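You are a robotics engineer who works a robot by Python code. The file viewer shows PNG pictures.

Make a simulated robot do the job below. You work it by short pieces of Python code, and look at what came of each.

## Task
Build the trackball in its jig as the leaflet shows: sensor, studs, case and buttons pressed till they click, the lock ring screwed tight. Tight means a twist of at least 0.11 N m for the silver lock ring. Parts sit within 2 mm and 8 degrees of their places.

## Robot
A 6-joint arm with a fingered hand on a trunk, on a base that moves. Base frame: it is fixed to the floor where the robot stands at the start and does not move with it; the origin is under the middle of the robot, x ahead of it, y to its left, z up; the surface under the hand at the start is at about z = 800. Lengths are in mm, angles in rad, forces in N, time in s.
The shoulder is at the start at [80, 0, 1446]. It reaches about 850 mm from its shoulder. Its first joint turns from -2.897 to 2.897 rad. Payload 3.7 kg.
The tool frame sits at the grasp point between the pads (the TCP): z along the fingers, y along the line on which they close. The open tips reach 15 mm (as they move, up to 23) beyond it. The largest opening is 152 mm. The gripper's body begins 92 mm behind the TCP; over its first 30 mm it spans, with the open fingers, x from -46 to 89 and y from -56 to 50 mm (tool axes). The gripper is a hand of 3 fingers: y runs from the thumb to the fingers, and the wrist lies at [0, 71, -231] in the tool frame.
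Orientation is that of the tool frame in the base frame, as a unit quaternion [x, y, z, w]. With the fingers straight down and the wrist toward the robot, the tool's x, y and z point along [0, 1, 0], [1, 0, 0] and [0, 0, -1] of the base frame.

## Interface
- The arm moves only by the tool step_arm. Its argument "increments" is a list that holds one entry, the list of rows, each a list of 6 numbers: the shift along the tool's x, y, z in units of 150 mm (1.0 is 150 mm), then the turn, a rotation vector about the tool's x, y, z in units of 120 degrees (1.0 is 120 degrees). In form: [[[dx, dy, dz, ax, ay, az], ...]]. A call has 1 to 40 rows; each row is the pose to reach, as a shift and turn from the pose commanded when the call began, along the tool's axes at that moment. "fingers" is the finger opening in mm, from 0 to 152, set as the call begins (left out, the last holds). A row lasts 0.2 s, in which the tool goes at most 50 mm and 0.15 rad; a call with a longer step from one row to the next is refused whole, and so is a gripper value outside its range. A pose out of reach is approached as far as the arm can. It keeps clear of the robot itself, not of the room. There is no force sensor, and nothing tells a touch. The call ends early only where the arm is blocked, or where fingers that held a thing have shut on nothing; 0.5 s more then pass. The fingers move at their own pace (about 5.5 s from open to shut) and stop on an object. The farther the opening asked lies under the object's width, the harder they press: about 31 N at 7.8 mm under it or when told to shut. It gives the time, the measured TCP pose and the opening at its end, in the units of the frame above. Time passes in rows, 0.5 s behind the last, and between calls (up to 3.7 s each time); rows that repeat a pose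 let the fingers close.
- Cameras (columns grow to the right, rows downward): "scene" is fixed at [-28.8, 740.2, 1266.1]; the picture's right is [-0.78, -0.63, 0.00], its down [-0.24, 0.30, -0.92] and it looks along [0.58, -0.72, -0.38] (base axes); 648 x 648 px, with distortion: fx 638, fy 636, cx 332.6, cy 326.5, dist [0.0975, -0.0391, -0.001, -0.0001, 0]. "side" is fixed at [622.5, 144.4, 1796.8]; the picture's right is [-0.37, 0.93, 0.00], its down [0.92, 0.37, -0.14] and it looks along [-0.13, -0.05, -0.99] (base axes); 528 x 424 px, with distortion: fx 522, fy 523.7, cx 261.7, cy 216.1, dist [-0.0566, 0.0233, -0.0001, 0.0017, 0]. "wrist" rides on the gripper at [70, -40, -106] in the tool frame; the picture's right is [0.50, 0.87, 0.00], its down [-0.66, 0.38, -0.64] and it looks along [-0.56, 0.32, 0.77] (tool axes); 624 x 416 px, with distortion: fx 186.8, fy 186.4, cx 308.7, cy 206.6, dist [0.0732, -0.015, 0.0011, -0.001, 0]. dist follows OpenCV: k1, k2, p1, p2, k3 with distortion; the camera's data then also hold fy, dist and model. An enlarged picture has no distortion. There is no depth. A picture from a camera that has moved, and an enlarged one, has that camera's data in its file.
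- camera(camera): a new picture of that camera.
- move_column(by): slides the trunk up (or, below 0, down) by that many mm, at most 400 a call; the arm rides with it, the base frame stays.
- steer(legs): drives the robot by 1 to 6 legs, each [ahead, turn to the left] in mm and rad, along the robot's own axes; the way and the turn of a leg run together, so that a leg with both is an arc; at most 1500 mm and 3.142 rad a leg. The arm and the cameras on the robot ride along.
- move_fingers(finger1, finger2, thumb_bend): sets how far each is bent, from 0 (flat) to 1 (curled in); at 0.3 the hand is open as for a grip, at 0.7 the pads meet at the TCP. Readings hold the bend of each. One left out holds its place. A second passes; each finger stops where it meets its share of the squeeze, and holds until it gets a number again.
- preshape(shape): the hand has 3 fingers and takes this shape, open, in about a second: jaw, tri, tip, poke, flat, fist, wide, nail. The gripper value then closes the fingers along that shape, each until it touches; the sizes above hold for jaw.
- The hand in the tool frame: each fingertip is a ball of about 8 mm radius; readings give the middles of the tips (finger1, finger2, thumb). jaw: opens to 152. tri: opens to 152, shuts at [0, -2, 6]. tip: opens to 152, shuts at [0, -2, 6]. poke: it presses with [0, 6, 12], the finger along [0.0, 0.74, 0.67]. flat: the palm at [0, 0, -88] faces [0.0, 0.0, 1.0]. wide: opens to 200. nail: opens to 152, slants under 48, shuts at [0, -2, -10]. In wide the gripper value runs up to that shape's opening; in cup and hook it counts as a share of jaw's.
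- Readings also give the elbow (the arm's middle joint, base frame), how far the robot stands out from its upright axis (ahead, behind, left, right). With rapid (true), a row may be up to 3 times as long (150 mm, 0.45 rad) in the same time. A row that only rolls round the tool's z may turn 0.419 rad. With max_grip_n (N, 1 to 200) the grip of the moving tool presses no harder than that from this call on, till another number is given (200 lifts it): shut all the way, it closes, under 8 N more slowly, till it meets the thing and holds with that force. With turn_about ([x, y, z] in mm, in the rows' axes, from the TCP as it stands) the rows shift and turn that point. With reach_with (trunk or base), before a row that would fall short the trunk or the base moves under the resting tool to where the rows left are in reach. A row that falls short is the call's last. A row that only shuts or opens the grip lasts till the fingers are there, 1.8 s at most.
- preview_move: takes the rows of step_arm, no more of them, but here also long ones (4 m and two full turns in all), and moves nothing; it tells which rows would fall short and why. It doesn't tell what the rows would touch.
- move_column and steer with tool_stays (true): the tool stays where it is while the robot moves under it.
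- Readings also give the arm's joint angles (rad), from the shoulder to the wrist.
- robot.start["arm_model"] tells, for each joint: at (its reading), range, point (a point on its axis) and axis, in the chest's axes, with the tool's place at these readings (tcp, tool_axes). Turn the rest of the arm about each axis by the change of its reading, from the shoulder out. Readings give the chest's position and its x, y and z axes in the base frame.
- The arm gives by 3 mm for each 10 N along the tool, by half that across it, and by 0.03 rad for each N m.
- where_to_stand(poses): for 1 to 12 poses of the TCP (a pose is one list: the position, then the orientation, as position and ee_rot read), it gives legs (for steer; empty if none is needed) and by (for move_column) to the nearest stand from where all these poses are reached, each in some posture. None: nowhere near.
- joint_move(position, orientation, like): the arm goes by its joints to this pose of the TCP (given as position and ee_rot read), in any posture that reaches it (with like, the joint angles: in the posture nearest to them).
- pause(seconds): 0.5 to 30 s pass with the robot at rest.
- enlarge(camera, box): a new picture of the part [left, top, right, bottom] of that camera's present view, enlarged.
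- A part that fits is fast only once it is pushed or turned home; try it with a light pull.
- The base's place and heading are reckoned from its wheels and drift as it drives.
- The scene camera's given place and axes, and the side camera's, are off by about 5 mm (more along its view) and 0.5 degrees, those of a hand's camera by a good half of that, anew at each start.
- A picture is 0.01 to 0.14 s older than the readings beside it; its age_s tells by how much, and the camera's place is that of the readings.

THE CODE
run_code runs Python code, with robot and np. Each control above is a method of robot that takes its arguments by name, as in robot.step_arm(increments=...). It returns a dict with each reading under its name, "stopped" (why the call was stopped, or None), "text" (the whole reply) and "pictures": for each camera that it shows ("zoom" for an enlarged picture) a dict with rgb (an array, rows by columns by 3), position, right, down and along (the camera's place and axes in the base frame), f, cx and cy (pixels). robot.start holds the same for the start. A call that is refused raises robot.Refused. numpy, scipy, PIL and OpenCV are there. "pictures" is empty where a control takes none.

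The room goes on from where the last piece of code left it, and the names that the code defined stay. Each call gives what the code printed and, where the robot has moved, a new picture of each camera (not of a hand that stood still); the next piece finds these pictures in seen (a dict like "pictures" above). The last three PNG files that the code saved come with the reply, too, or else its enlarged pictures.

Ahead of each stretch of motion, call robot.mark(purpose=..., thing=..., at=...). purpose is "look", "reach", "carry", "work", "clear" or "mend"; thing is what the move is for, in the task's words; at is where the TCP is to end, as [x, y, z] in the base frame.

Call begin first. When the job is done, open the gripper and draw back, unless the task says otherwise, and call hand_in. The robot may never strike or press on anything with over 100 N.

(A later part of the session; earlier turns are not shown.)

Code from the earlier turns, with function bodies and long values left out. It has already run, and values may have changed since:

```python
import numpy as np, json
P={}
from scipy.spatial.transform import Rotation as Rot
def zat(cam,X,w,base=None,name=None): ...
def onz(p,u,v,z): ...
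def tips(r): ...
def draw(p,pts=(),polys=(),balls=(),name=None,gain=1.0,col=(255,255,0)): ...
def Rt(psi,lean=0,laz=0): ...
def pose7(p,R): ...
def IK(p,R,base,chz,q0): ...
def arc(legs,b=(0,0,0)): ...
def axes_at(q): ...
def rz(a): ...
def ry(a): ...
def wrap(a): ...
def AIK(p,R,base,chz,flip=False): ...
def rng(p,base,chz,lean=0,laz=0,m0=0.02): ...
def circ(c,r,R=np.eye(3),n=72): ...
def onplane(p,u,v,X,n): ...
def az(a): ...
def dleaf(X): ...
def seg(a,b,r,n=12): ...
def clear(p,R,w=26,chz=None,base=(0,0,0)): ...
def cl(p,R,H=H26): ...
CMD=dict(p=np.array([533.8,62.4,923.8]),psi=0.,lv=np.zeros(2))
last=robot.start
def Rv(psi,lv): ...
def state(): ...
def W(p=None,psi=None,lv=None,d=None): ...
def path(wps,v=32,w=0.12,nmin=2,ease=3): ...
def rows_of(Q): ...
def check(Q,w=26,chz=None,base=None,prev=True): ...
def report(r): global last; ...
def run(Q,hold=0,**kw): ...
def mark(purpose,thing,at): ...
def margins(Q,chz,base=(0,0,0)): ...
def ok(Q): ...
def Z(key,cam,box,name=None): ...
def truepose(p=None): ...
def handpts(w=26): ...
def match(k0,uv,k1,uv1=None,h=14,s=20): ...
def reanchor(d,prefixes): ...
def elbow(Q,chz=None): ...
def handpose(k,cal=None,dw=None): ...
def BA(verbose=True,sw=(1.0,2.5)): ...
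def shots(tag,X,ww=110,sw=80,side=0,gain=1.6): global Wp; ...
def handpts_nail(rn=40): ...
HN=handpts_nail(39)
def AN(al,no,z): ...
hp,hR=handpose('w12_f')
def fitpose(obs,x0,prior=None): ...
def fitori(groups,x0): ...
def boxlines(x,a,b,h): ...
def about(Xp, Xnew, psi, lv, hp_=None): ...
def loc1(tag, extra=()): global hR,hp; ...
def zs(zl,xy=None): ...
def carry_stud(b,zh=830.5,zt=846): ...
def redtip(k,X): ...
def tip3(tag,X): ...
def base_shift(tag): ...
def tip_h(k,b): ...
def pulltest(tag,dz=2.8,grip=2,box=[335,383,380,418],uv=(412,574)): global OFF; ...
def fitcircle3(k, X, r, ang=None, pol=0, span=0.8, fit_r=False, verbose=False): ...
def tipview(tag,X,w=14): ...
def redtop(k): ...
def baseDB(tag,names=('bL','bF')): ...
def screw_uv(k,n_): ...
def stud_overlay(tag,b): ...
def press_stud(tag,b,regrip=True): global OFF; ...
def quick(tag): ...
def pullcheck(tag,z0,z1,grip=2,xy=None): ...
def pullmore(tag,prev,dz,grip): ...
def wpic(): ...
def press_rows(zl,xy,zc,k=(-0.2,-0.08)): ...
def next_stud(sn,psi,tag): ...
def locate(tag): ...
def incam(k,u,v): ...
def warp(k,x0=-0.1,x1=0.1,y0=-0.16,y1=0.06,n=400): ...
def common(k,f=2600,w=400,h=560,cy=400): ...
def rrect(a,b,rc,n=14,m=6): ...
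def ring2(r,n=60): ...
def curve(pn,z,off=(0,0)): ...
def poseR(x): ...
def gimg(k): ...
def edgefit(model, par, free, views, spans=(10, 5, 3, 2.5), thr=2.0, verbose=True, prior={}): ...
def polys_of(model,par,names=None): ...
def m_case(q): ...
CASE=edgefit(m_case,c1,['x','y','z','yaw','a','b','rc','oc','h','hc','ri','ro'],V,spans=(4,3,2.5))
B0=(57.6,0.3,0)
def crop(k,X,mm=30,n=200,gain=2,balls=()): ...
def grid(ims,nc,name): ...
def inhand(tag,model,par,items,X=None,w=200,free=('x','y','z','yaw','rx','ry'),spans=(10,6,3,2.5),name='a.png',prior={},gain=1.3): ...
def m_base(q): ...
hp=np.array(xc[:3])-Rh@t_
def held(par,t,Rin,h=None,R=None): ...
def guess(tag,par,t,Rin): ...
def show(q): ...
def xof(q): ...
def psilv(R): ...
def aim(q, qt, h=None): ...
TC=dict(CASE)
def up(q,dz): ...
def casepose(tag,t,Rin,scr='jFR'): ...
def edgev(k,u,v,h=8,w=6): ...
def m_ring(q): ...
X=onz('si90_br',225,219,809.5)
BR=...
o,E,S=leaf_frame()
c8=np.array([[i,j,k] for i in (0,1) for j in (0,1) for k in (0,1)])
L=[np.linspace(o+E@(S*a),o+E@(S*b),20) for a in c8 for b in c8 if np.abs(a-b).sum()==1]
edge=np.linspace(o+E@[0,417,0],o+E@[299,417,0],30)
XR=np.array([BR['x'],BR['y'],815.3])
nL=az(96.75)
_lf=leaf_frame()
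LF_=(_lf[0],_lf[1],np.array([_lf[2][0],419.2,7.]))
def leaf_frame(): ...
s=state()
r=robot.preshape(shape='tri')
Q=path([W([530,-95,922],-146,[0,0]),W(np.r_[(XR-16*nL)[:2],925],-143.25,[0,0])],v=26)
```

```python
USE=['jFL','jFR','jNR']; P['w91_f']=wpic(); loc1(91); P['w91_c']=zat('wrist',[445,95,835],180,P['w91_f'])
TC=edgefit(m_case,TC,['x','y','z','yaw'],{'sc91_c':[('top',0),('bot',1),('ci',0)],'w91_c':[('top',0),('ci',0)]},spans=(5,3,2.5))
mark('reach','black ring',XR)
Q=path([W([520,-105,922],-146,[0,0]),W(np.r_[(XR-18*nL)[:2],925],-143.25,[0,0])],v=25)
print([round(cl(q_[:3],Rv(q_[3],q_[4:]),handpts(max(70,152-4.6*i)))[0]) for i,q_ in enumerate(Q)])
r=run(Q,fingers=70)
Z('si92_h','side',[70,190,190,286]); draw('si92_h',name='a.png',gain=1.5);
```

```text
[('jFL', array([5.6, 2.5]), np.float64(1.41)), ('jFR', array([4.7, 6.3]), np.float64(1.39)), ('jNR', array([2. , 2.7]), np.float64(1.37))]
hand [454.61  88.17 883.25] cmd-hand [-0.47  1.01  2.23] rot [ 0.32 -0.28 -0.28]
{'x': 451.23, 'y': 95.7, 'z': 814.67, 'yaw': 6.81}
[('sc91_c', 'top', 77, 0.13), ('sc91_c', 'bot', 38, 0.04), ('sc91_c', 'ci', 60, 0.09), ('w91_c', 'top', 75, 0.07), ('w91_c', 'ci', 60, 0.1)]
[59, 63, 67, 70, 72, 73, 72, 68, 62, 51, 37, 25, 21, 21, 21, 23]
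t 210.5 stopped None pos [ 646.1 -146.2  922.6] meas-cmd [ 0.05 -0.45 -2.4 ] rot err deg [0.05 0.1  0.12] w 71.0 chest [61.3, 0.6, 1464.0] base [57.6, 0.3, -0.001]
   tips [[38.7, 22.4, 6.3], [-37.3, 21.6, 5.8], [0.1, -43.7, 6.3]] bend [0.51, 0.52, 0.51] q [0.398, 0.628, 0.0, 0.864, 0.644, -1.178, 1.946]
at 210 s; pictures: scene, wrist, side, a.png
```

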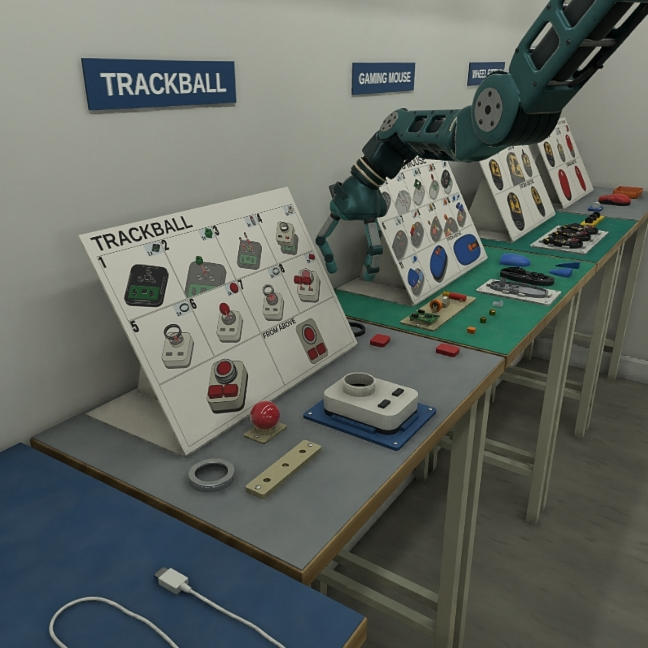

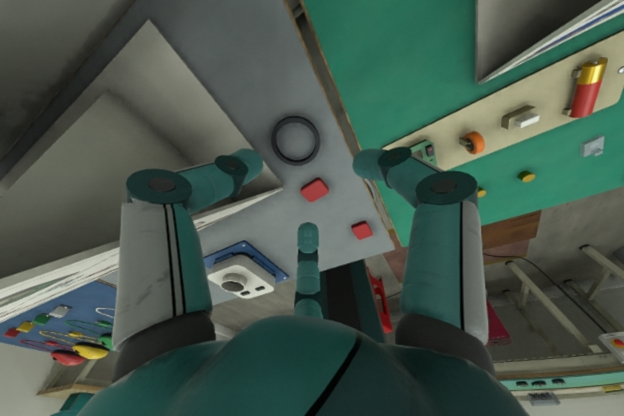

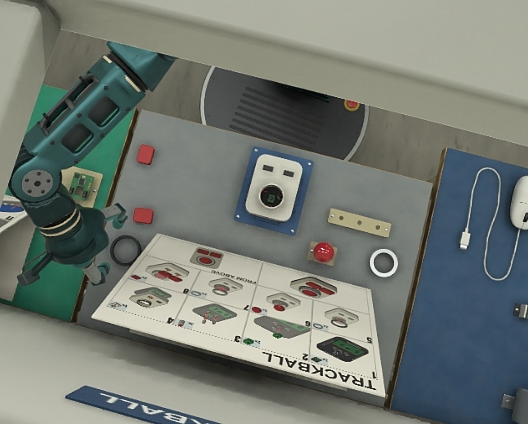

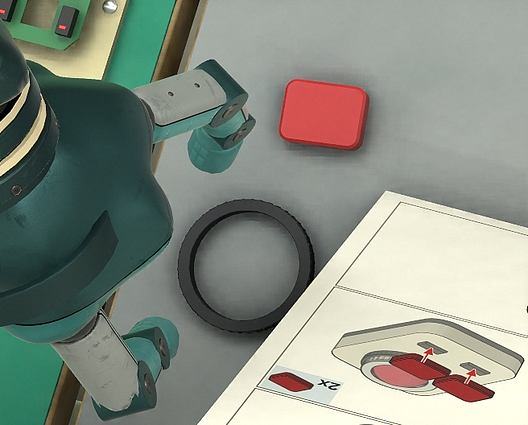

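```python
for z in (1013,1020,1030): print(z,[(onz('si92_h',u,v,z)-last['position'])@nL for u,v in ((173,222),(171,238))])
P['w92_f']=wpic(); P['w92_bn']=zat('wrist',[457,-165,806],60,P['w92_f']); P['w92_bf']=zat('wrist',[569,-122,806],60,P['w92_f'])
P['si92_c']=zat('side',[432,94,836],80); P['sc92_c']=zat('scene',[420,94,836],90); P['sc92_pl']=zat('scene',[399,90,838],50); P['si92_pl']=zat('side',[399,90,838],44)
r=robot.move_column(by=-76); CMD['p']=CMD['p']+[0,0,-76]; report(r)
IR=[('to',-1),('ti',1),('bi',-1),('bo',1)]
def handfrom(par,t,Rin,R=None):
    global hp,hR
    hR=poseR(xof(par))@Rin.T if R is None else R; hp=np.array(xof(par)[:3])-hR@t; print('hand',hp,'cmd-hand',CMD['p']-hp,'rot',np.degrees(Rot.from_matrix(hR@Rv(CMD['psi'],CMD['lv']).T).as_rotvec()))
q,t_,R_=inhand(93,m_ring,BR,IR,X=xof(BR)[:3],w=130,free=('x','y','z'),gain=2); handfrom(BR,t_,R_)
Z('si93_h','side',[70,190,190,286]); draw('si93_h',name='b.png',gain=1.5);
```

```text
1013 [np.float64(45.94812572955846), np.float64(46.93431981693841)]
1020 [np.float64(48.10866746765191), np.float64(49.08608235564681)]
1030 [np.float64(51.195155664928215), np.float64(52.160028839515945)]
t 211.9 stopped None pos [ 645.8 -146.4  847.3] meas-cmd [-0.25 -0.65 -1.7 ] rot err deg [ 0.15  0.05 -0.09] w 71.0 chest [60.6, -0.5, 1388.8] base [57.6, 0.3, -0.001]
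   tips [[38.7, 22.4, 6.3], [-37.3, 21.6, 5.8], [0.1, -43.7, 6.3]] bend [0.51, 0.52, 0.51] q [0.4, 0.628, 0.0, 0.862, 0.646, -1.176, 1.944]
{'x': 643.73, 'y': -128.57, 'z': 801.18}
[('w93_c', 'to', 28, 0.05), ('w93_c', 'ti', 20, 0.03), ('w93_c', 'bi', 30, 0.08), ('w93_c', 'bo', 19, 0.04)]
hand [ 646.08 -146.58  848.33] cmd-hand [-0.03  0.83  0.67] rot [ 0.03 -0.01 -0.01]
at 212 s; pictures: scene, wrist, side, a.png, b.png
```

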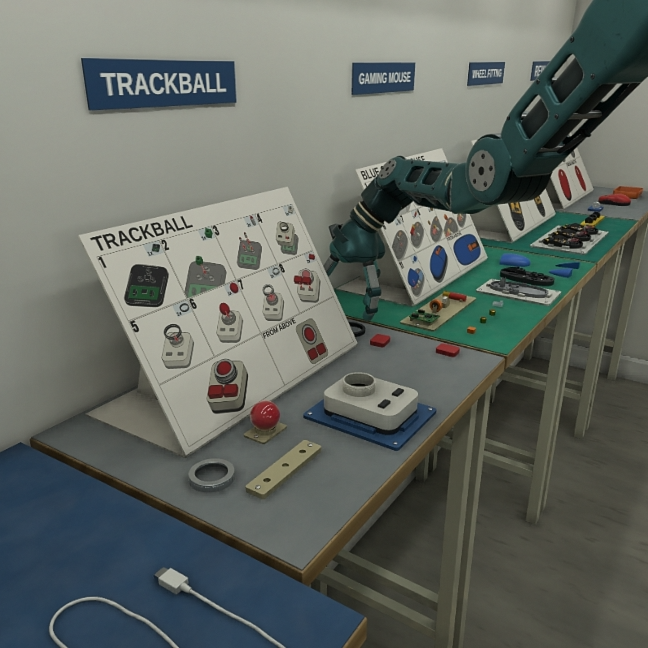

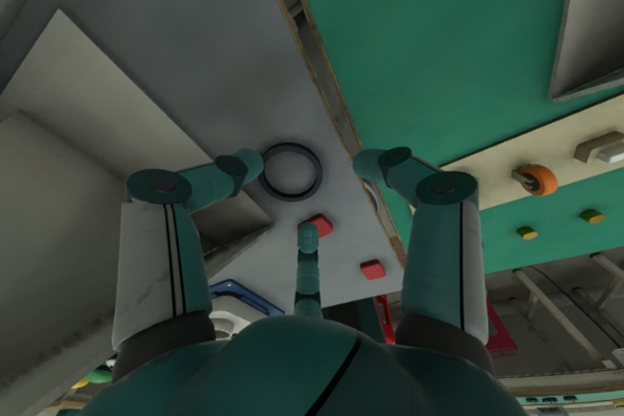

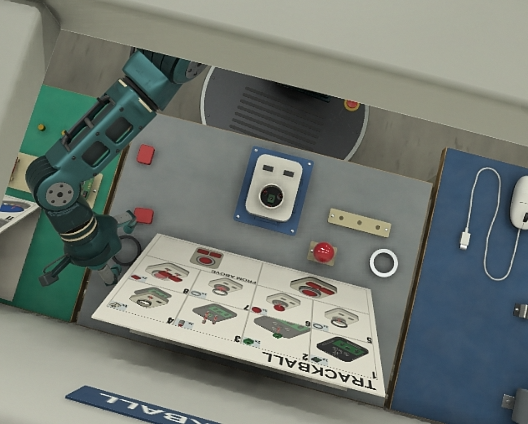

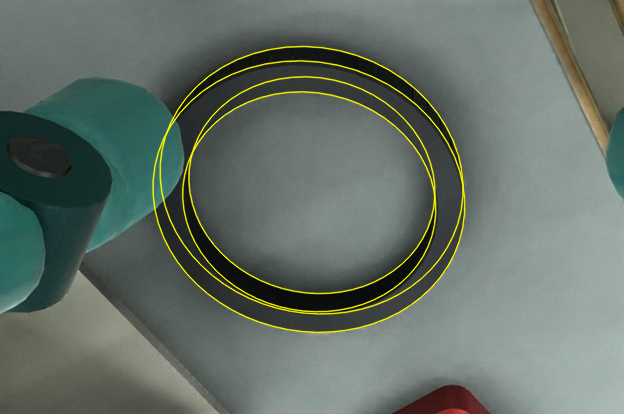

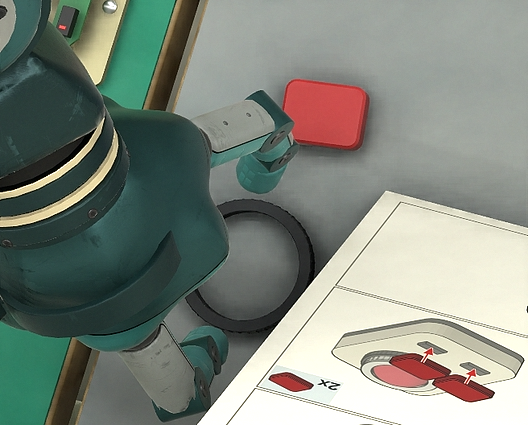

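```python
OFF=np.array([0,0.7,0.9]); g=XR-5*nL
Q=path([W(np.r_[(g-2*nL)[:2],833]+OFF),W(np.r_[g[:2],824]+OFF),W(np.r_[g[:2],817.5]+OFF)],v=10); print(len(Q),ok(Q))
r=run(Q)
q,t_,R_=inhand(94,m_ring,BR,IR,X=xof(BR)[:3],w=170,free=('x','y','z'),gain=2); handfrom(BR,t_,R_)
Z('si94_h','side',[70,190,190,286]); draw('si94_h',name='b.png',gain=1.5); P['sc94_c']=zat('scene',[625,-125,815],50); draw('sc94_c',name='c.png',gain=2);
```

```text
6 True
t 213.4 stopped None pos [ 644.1 -133.2  816. ] meas-cmd [-0.42 -1.06 -2.4 ] rot err deg [0.21 0.15 0.02] w 71.0 chest [60.7, -0.6, 1388.8] base [57.6, 0.3, -0.001]
   tips [[38.7, 22.4, 6.3], [-37.3, 21.6, 5.8], [0.1, -43.7, 6.3]] bend [0.51, 0.52, 0.51] q [0.375, 0.641, 0.0, 0.719, 0.679, -1.058, 1.874]
{'x': 644.44, 'y': -128.27, 'z': 799.91}
[('w94_c', 'to', 31, 0.04), ('w94_c', 'ti', 20, 0.05), ('w94_c', 'bi', 30, 0.08), ('w94_c', 'bo', 18, 0.04)]
hand [ 644.19 -133.07  817.23] cmd-hand [0.33 0.93 1.17] rot [0.07 0.08 0.04]
at 213 s; pictures: scene, wrist, side, a.png, b.png, c.png
```

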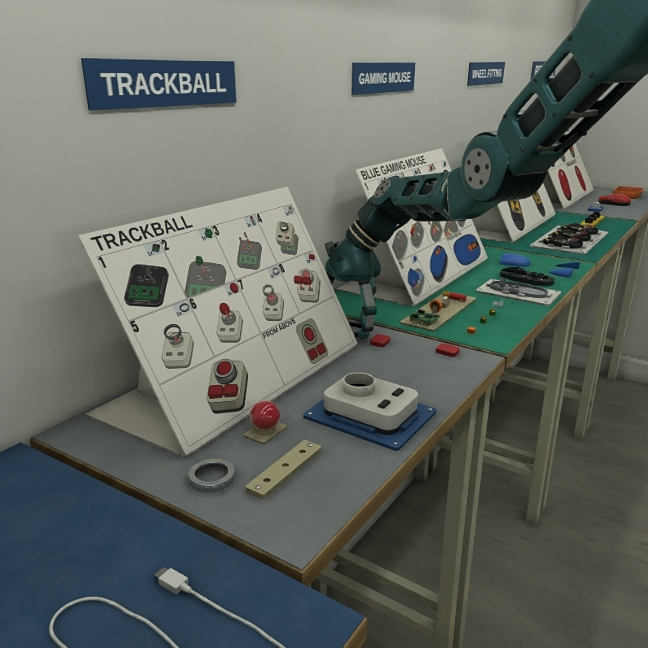

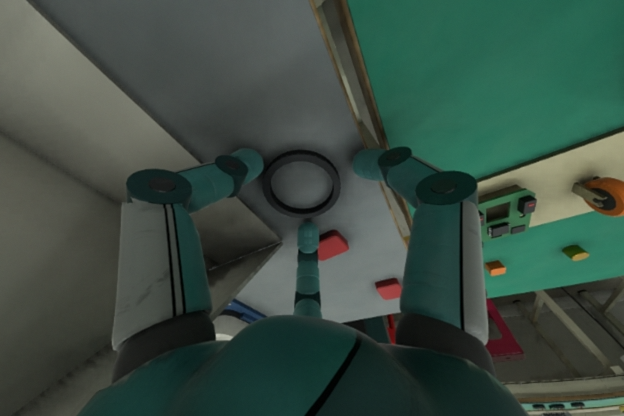

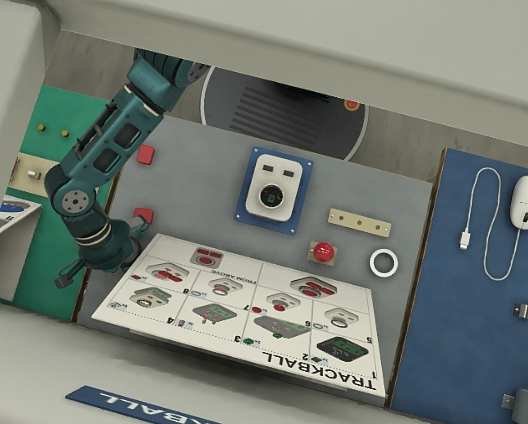

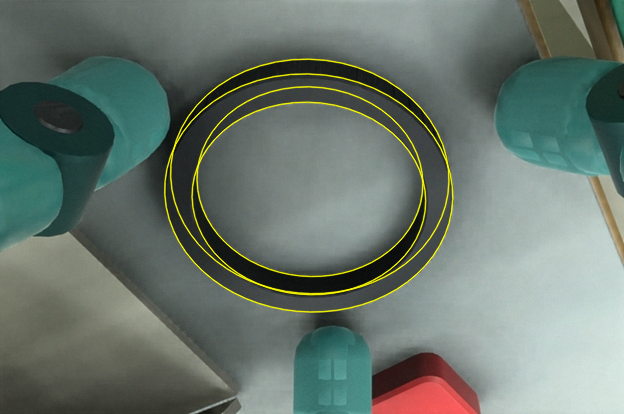

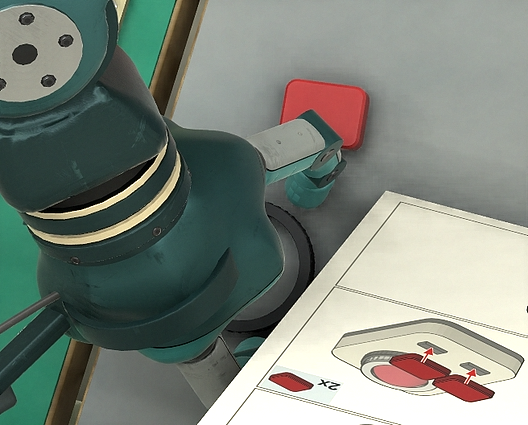

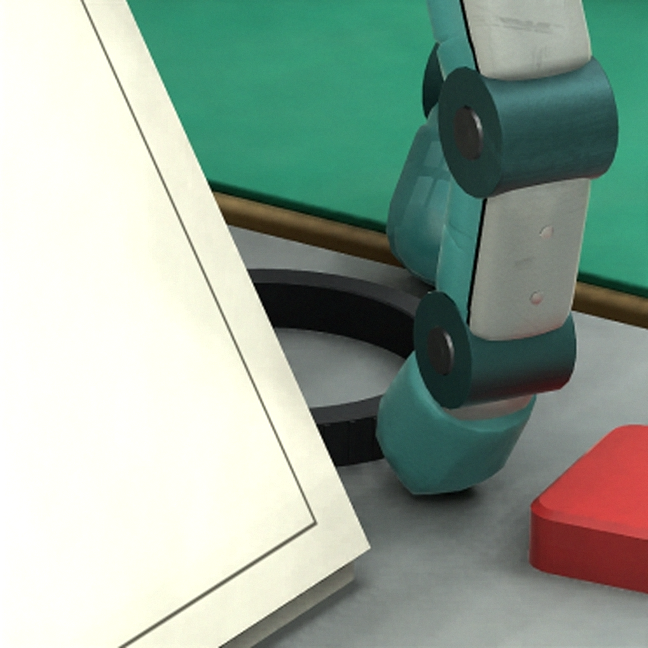

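```python
s=state(); d=np.r_[1.8*nL[:2],0,0,0,0]
r=run(np.array([s+d+[0,0,-1.2,0,0,0],s+d+[0,0,-2.8,0,0,0]]+[s+d+[0,0,-3.5,0,0,0]]*6),fingers=0,max_grip_n=5)
q,t_,R_=inhand(95,m_ring,dict(BR,x=BR['x']+0.3,y=BR['y']-2),IR,X=xof(BR)[:3],w=170,free=('x','y','z'),spans=(14,8,4,3),gain=2); print(t_)
P['sc95_c']=zat('scene',[625,-125,815],50); draw('sc95_c',name='c.png',gain=2);
```

```text
t 215.4 stopped None pos [ 643.7 -131.3  815.2] meas-cmd [-0.61 -0.95  0.3 ] rot err deg [-0.05  0.15  0.02] w 56.2 chest [58.4, -0.6, 1388.8] base [57.6, 0.3, -0.001]
   tips [[27.7, 15.6, 5.1], [-32.8, 19.1, 4.6], [-0.3, -34.1, 5.3]] bend [0.58, 0.55, 0.56] q [0.372, 0.644, 0.0, 0.705, 0.679, -1.047, 1.869]
{'x': 642.85, 'y': -129.73, 'z': 802.14}
[('w95_c', 'to', 28, 0.05), ('w95_c', 'ti', 20, 0.05), ('w95_c', 'bi', 31, 0.08), ('w95_c', 'bo', 16, 0.03)]
[-3.88  0.67 14.24]
at 215 s; pictures: scene, wrist, side, a.png, c.png
```

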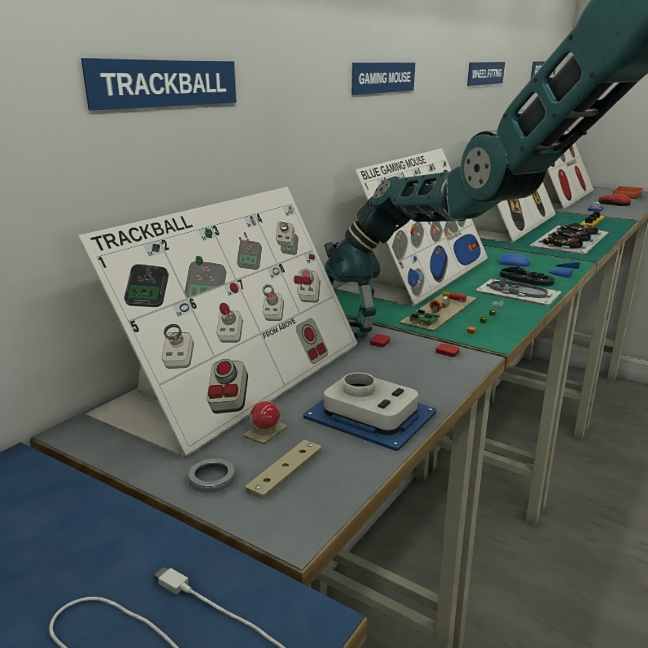

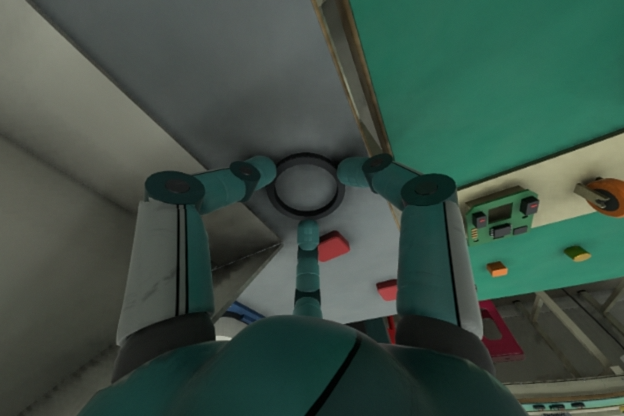

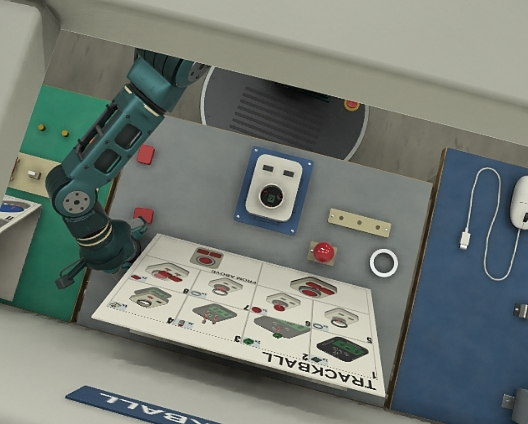

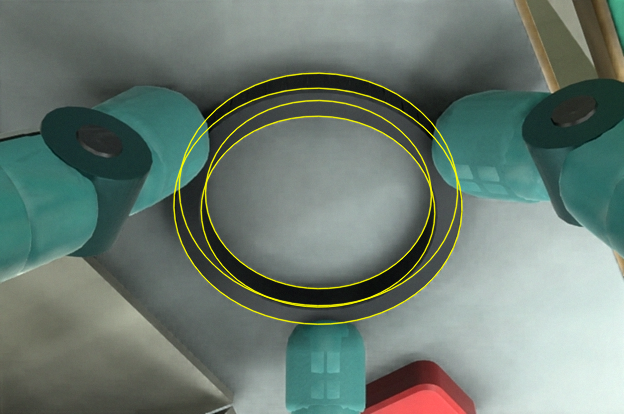

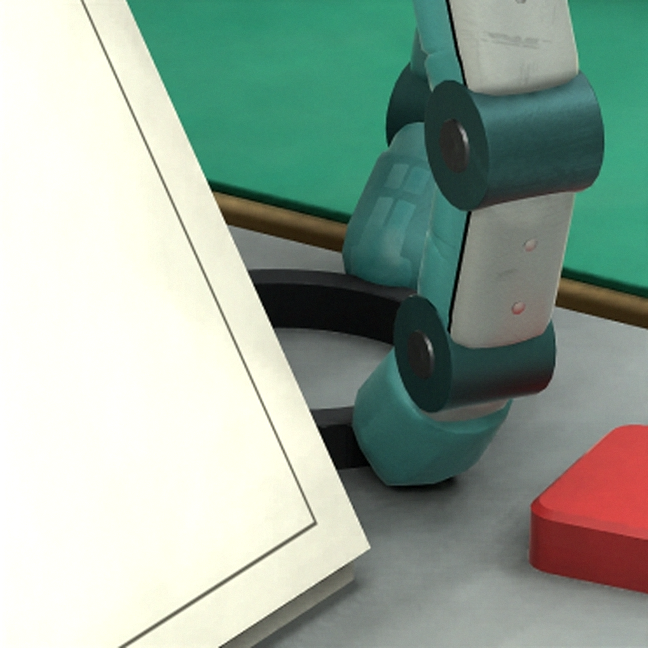

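```python
mark('carry','black ring',[451,96,868])
s=state(); d=np.r_[-nL[:2],0,0,0,0]
r=run(np.array([s+[0,0,2,0,0,0],s+[0,0,5,0,0,0],s+d+[0,0,9,0,0,0]]))
FR=('x','y','z','rx','ry')
q,t2,R2=inhand(96,m_ring,guess(96,BR,t_,R_),IR,X=xof(BR)[:3],w=170,free=FR,spans=(10,6,4,3),gain=2); print(t2)
P['sc96_c']=zat('scene',[625,-125,815],50); draw('sc96_c',name='c.png',gain=2);
```

```text
t 216.5 stopped None pos [ 643.7 -132.9  821.7] meas-cmd [-0.73 -1.56 -2.2 ] rot err deg [0.05 0.1  0.02] w 54.7 chest [60.4, 0.7, 1389.0] base [57.6, 0.3, -0.001]
   tips [[28.7, 15.7, 5.3], [-32.8, 19.1, 4.6], [0.6, -34.0, 6.4]] bend [0.58, 0.55, 0.56] q [0.374, 0.627, 0.0, 0.768, 0.667, -1.084, 1.901]
{'x': 640.96, 'y': -129.97, 'z': 807.57, 'rx': -0.3, 'ry': -0.15}
[('w96_c', 'to', 28, 0.07), ('w96_c', 'ti', 20, 0.04), ('w96_c', 'bi', 31, 0.03), ('w96_c', 'bo', 17, 0.04)]
[-3.82  0.53 14.7 ]
at 216 s; pictures: scene, wrist, side, a.png, c.png
```

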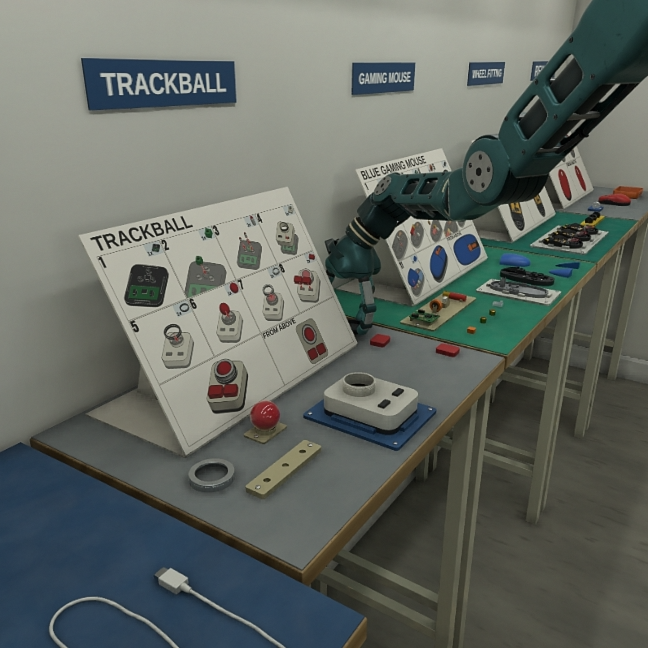

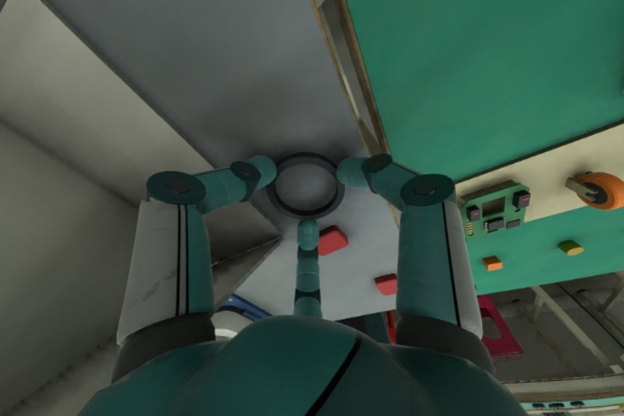

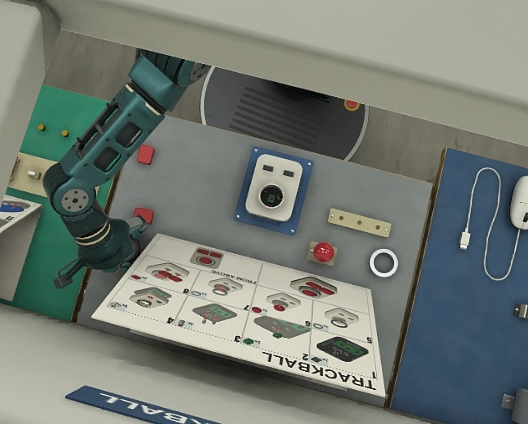

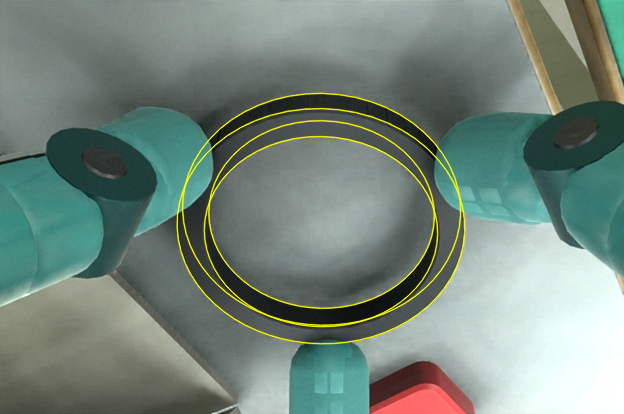

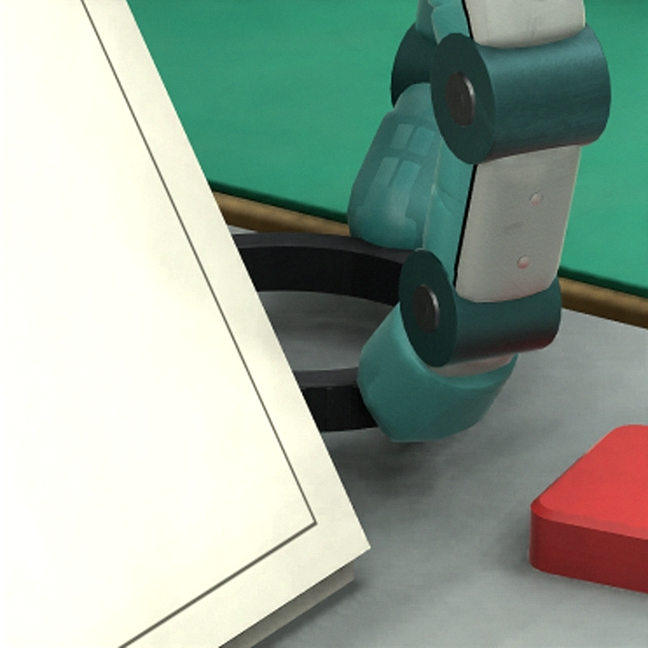

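```python
OFF=np.array([0.2,0.7,1.1])
ZT=TC['z']+CASE['h']; ZC=TC['z']+CASE['hc']; print(ZT,ZC)
qn=held(BR,t2,R2,R=handpose('w96_f')[1]); TB=dict(BR,x=TC['x'],y=TC['y'],z=ZT,yaw=qn['yaw']+15); e=aim(qn,dict(TB,z=ZC+3)); print(e)
Q=path([W([634,-143,843]),W([555,-125,868],-141),np.r_[e[0]+12,e[1]-35,880,e[3]-2,e[4:]],e],v=30); H=handpts(56)
print(len(Q),margins(Q,1389,B0).round(2),ok(Q),elbow(Q).round()); cc=[round(cl(q_[:3],Rv(q_[3],q_[4:]),H)[0]) for q_ in Q]; print(cc)
assert min(cc)>=5 and ok(Q) and elbow(Q).min()>890
r=run(Q)
USE=['jFR','jFL','jNR']; P['w97_f']=wpic(); loc1(97)
q,t2,R2=inhand(97,m_ring,guess(97,BR,t2,R2),IR,w=170,free=FR,spans=(10,6,4,3),gain=1.5,X=[451,96,855]); print(t2)
P['sc97_c']=zat('scene',[451,96,852],64); draw('sc97_c',name='c.png',gain=1.6,polys=polys_of(m_ring,q,['to','bo']));
```

```text
836.3718620369598 851.2751530980959
[ 454.82   94.36  870.05 -128.25    0.23   -0.25]
14 [0.24 0.39 0.67 0.59 0.53 0.49 0.48 0.48 0.49 0.51 0.53 0.56 0.59 0.59] True [[ 350.  -85. 1134.]
 [ 335.  -83. 1121.]
 [ 306.  -74. 1100.]
 [ 280.  -65. 1084.]
 [ 256.  -55. 1072.]
 [ 237.  -42. 1063.]
 [ 220.  -30. 1058.]
 [ 206.  -20. 1054.]
 [ 193.  -12. 1051.]
 [ 181.   -6. 1049.]
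 [ 172.   -1. 1048.]
 [ 163.    1. 1047.]
 [ 158.    2. 1047.]
 [ 156.    3. 1047.]]
[14, 25, 12, 14, 29, 44, 55, 64, 72, 79, 86, 92, 94, 93]
Traceback (most recent call last):
  File "code155", line 6, in <module>
    assert min(cc)>=5 and ok(Q) and elbow(Q).min()>890
           ^^^^^^^^^^^^^^^^^^^^^^^^^^^^^^^^^^^^^^^^^^^
AssertionError
at 216 s; pictures: scene, wrist, side
```

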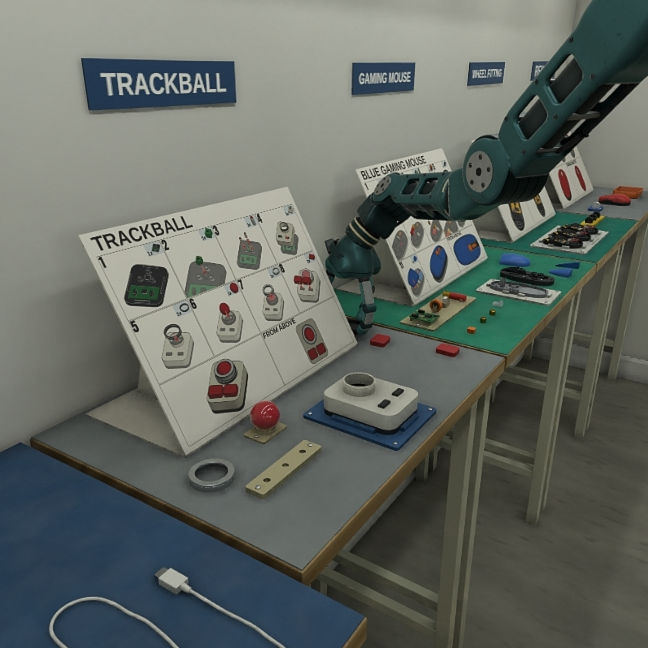

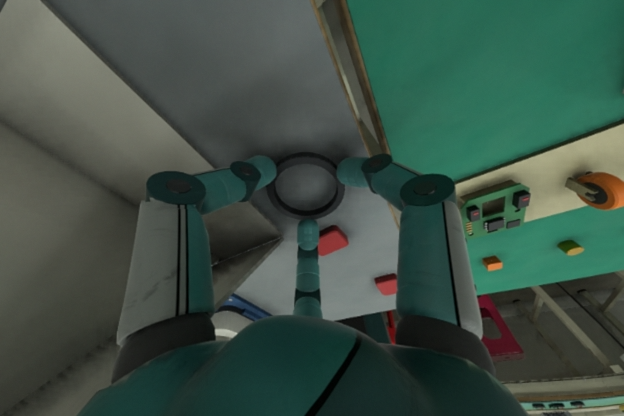

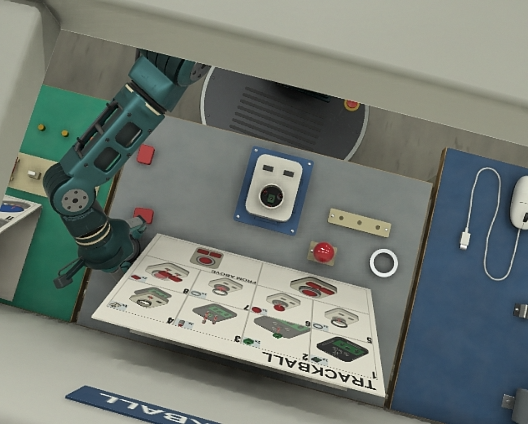

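```python
TB=dict(BR,x=TC['x'],y=TC['y'],z=ZT,yaw=qn['yaw']+30); e=aim(qn,dict(TB,z=ZC+3)); print(e)
Q=path([W([634,-145,843]),W([550,-130,868],-140),np.r_[e[0]+12,e[1]-35,880,e[3]-4,e[4:]],e],v=30); H=handpts(56)
cc=[round(cl(q_[:3],Rv(q_[3],q_[4:]),H)[0]) for q_ in Q]; print(cc)
assert min(cc)>=8 and ok(Q) and elbow(Q)[:,2].min()>890
mark('carry','black ring',e[:3])
r=run(Q)
USE=['jFR','jFL']; P['w97_f']=wpic(); loc1(97)
q,t2,R2=inhand(97,m_ring,guess(97,BR,t2,R2),IR,w=170,free=FR,spans=(10,6,4,3),gain=1.5,X=[451,96,855]); print(t2)
P['sc97_c']=zat('scene',[451,96,852],64); draw('sc97_c',name='c.png',gain=1.6,polys=polys_of(m_ring,q,['to','bo']));
```

```text
[ 455.23   95.31  870.05 -113.25    0.28   -0.18]
[14, 26, 16, 15, 28, 44, 55, 65, 73, 80, 86, 90, 95, 96, 95]
t 219.8 stopped None pos [453.4  95.  867.3] meas-cmd [-1.83 -0.31 -2.75] rot err deg [ 0.07 -0.21 -0.4 ] w 54.6 chest [60.2, 1.0, 1389.0] base [57.6, 0.3, -0.001]
   tips [[28.7, 15.7, 5.3], [-32.7, 18.9, 6.3], [0.6, -34.0, 6.4]] bend [0.58, 0.55, 0.56] q [-0.103, -0.019, 0.0, 1.915, 0.599, -1.517, 2.171]
[('jFR', array([-1.1, -4.8]), np.float64(1.39)), ('jFL', array([-2.7, -5.8]), np.float64(1.39))]
hand [454.9   95.58 867.67] cmd-hand [ 0.33 -0.27  2.37] rot [ 0.04 -0.06 -0.41]
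{'x': 451.05, 'y': 96.7, 'z': 852.88, 'rx': -0.01, 'ry': 0.08}
[('w97_c', 'to', 28, 0.06), ('w97_c', 'ti', 18, 0.05), ('w97_c', 'bi', 31, 0.03), ('w97_c', 'bo', 17, 0.04)]
[-3.9   0.55 14.81]
at 220 s; pictures: scene, wrist, side, a.png, c.png
```

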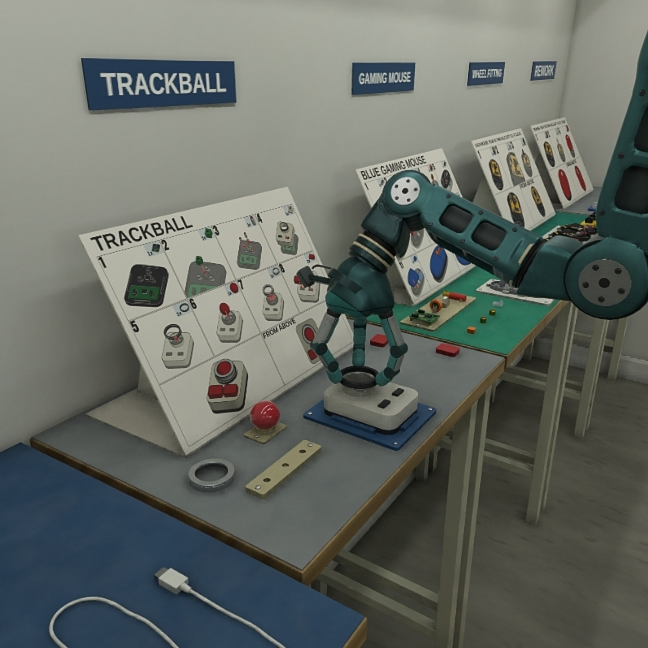

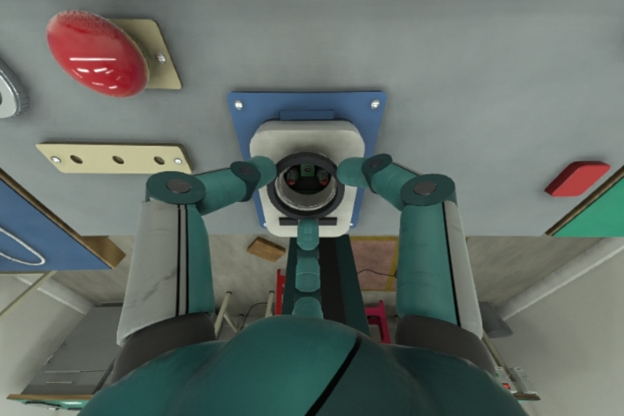

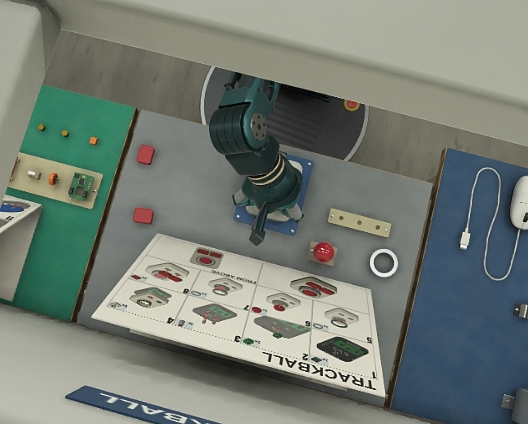

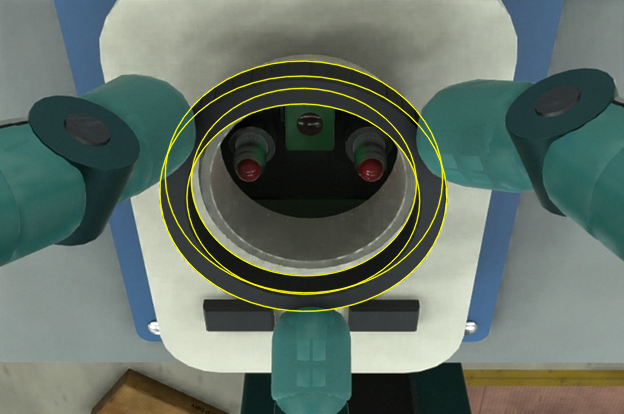

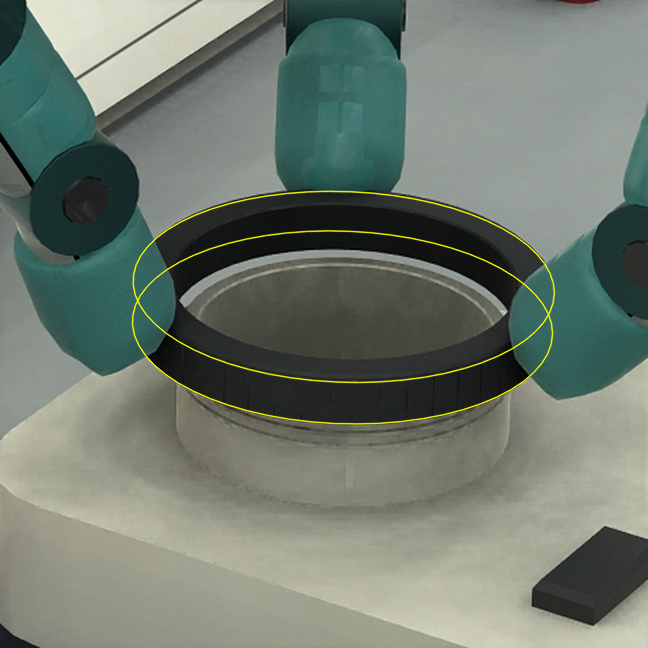

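```python
def ringrel(tag,par,t,Rin,items=None,model=m_ring):
    P[f'w{tag}_f']=P.get(f'w{tag}_f') or wpic(); loc1(tag)
    q,t,Rin=inhand(tag,model,guess(tag,par,t,Rin),items or IR,w=190,free=FR,spans=(6,4,3),gain=1.5,X=[451,96,850])
    c=edgefit(m_case,TC,['x','y','yaw'],{f'w{tag}_c':[('top',0)]},spans=(5,3,2.5))
    print('ring minus collar',np.array(xof(q)[:3])-[c['x'],c['y'],ZC],'in hand',t)
    P[f'sc{tag}_c']=zat('scene',[451,96,850],64); draw(f'sc{tag}_c',name='c.png',gain=1.6,polys=polys_of(model,q,['to','bo']))
    return q,t,Rin,c
c=edgefit(m_case,TC,['x','y','yaw'],{'w97_c':[('top',0)]},spans=(5,3,2.5))
s=state(); d=np.r_[c['x']-q['x'],c['y']-q['y'],0,0,0,0]; print(d)
r=run(np.array([s+d+[0,0,-0.6,0,0,0]]))
q,t2,R2,c=ringrel(98,BR,t2,R2)
```

```text
{'x': 450.9, 'y': 95.76, 'yaw': 6.8}
[('w97_c', 'top', 41, 0.04)]
[-0.14 -0.94  0.    0.    0.    0.  ]
t 220.3 stopped None pos [454.7  94.2 867.3] meas-cmd [-0.39 -0.17 -2.15] rot err deg [ 0.18 -0.24  0.18] w 54.6 chest [60.3, 1.0, 1389.0] base [57.6, 0.3, -0.001]
   tips [[28.7, 15.7, 5.3], [-32.7, 18.9, 6.3], [0.6, -34.0, 6.4]] bend [0.58, 0.55, 0.56] q [-0.096, -0.017, 0.0, 1.911, 0.606, -1.522, 2.159]
[('jFR', array([ 4. , -8.8]), np.float64(1.4)), ('jFL', array([-1. , -8.8]), np.float64(1.4))]
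hand [455.75  94.5  867.62] cmd-hand [-0.66 -0.14  1.83] rot [ 0.2  -0.23  0.09]
{'x': 451.91, 'y': 95.62, 'z': 852.78, 'rx': 0.17, 'ry': -0.06}
[('w98_c', 'to', 26, 0.05), ('w98_c', 'ti', 19, 0.06), ('w98_c', 'bi', 31, 0.04), ('w98_c', 'bo', 17, 0.03)]
{'x': 451.15, 'y': 95.75, 'yaw': 6.85}
[('w98_c', 'top', 60, 0.03)]
ring minus collar [ 0.76 -0.13  1.5 ] in hand [-3.92  0.56 14.85]
at 220 s; pictures: scene, wrist, side, a.png, c.png
```

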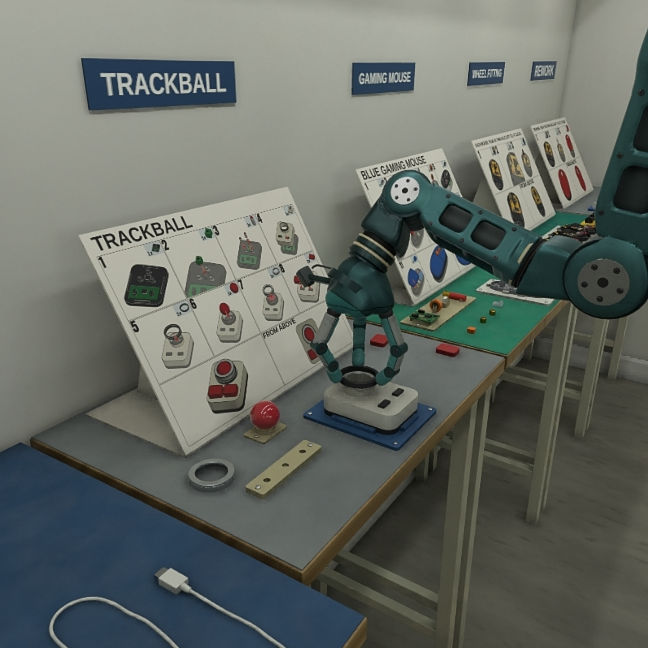

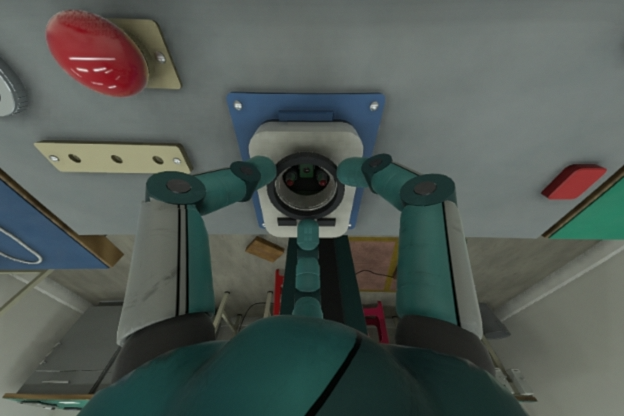

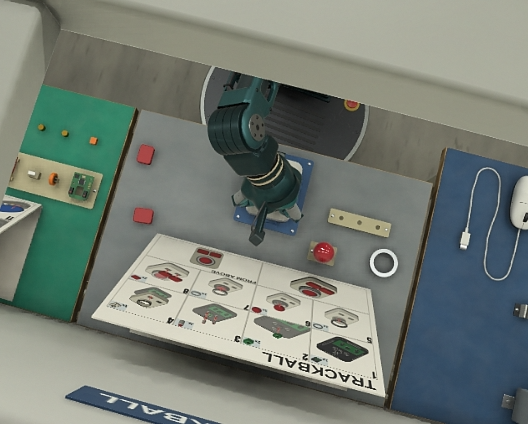

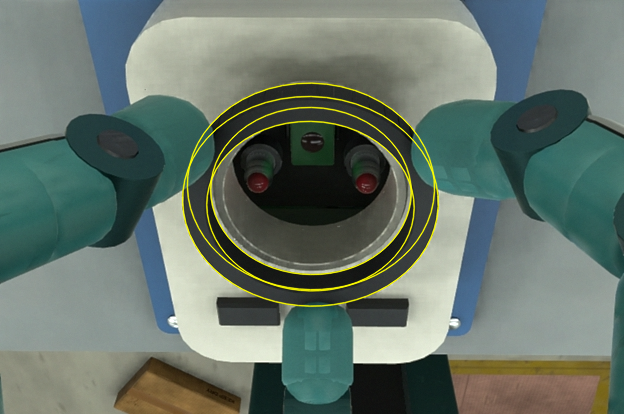

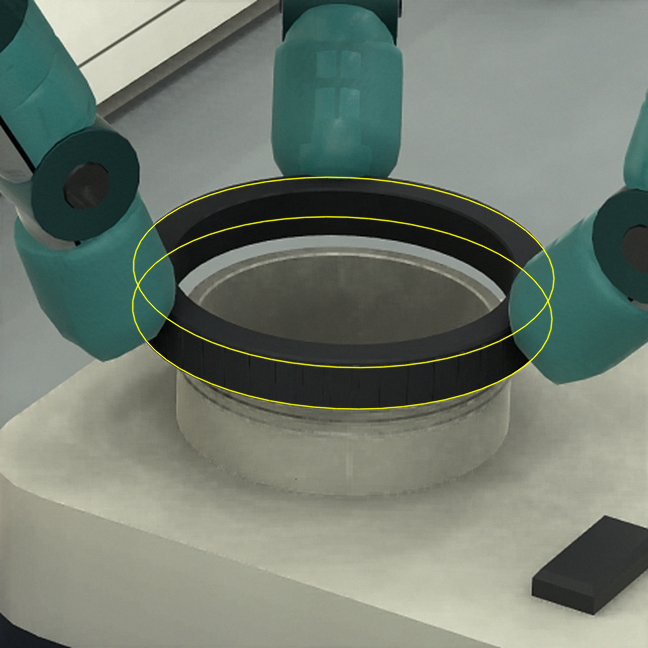

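```python
s=state(); d=np.r_[-0.6,0.1,0,0,0,0]
r=run(np.array([s+d+[0,0,-0.6,0,0,0],s+d+[0,0,-1.8,0,0,0],s+d+[0,0,-3.3,0,0,0]]))
q,t2,R2,c=ringrel(99,BR,t2,R2)
```

```text
t 221.2 stopped None pos [453.8  94.1 864.3] meas-cmd [-0.69 -0.37 -1.85] rot err deg [ 0.07 -0.22  0.18] w 54.6 chest [60.5, 1.0, 1389.0] base [57.6, 0.3, -0.001]
   tips [[28.7, 15.7, 5.3], [-32.7, 18.9, 6.3], [0.6, -34.0, 6.4]] bend [0.58, 0.55, 0.56] q [-0.098, -0.021, 0.0, 1.904, 0.604, -1.511, 2.154]
[('jFR', array([7.8, 5.4]), np.float64(1.38)), ('jFL', array([10.2,  6. ]), np.float64(1.37))]
hand [454.67  94.63 864.27] cmd-hand [-0.18 -0.16  1.88] rot [ 0.11 -0.19  0.12]
{'x': 450.3, 'y': 95.71, 'z': 848.89, 'rx': -0.11, 'ry': 1.47}
[('w99_c', 'to', 26, 0.13), ('w99_c', 'ti', 17, 0.09), ('w99_c', 'bi', 31, 0.06), ('w99_c', 'bo', 17, 0.05)]
{'x': 451.1, 'y': 95.74, 'yaw': 6.84}
[('w99_c', 'top', 56, 0.03)]
ring minus collar [-0.8  -0.02 -2.39] in hand [-4.4   0.79 15.39]
at 221 s; pictures: scene, wrist, side, a.png, c.png
```

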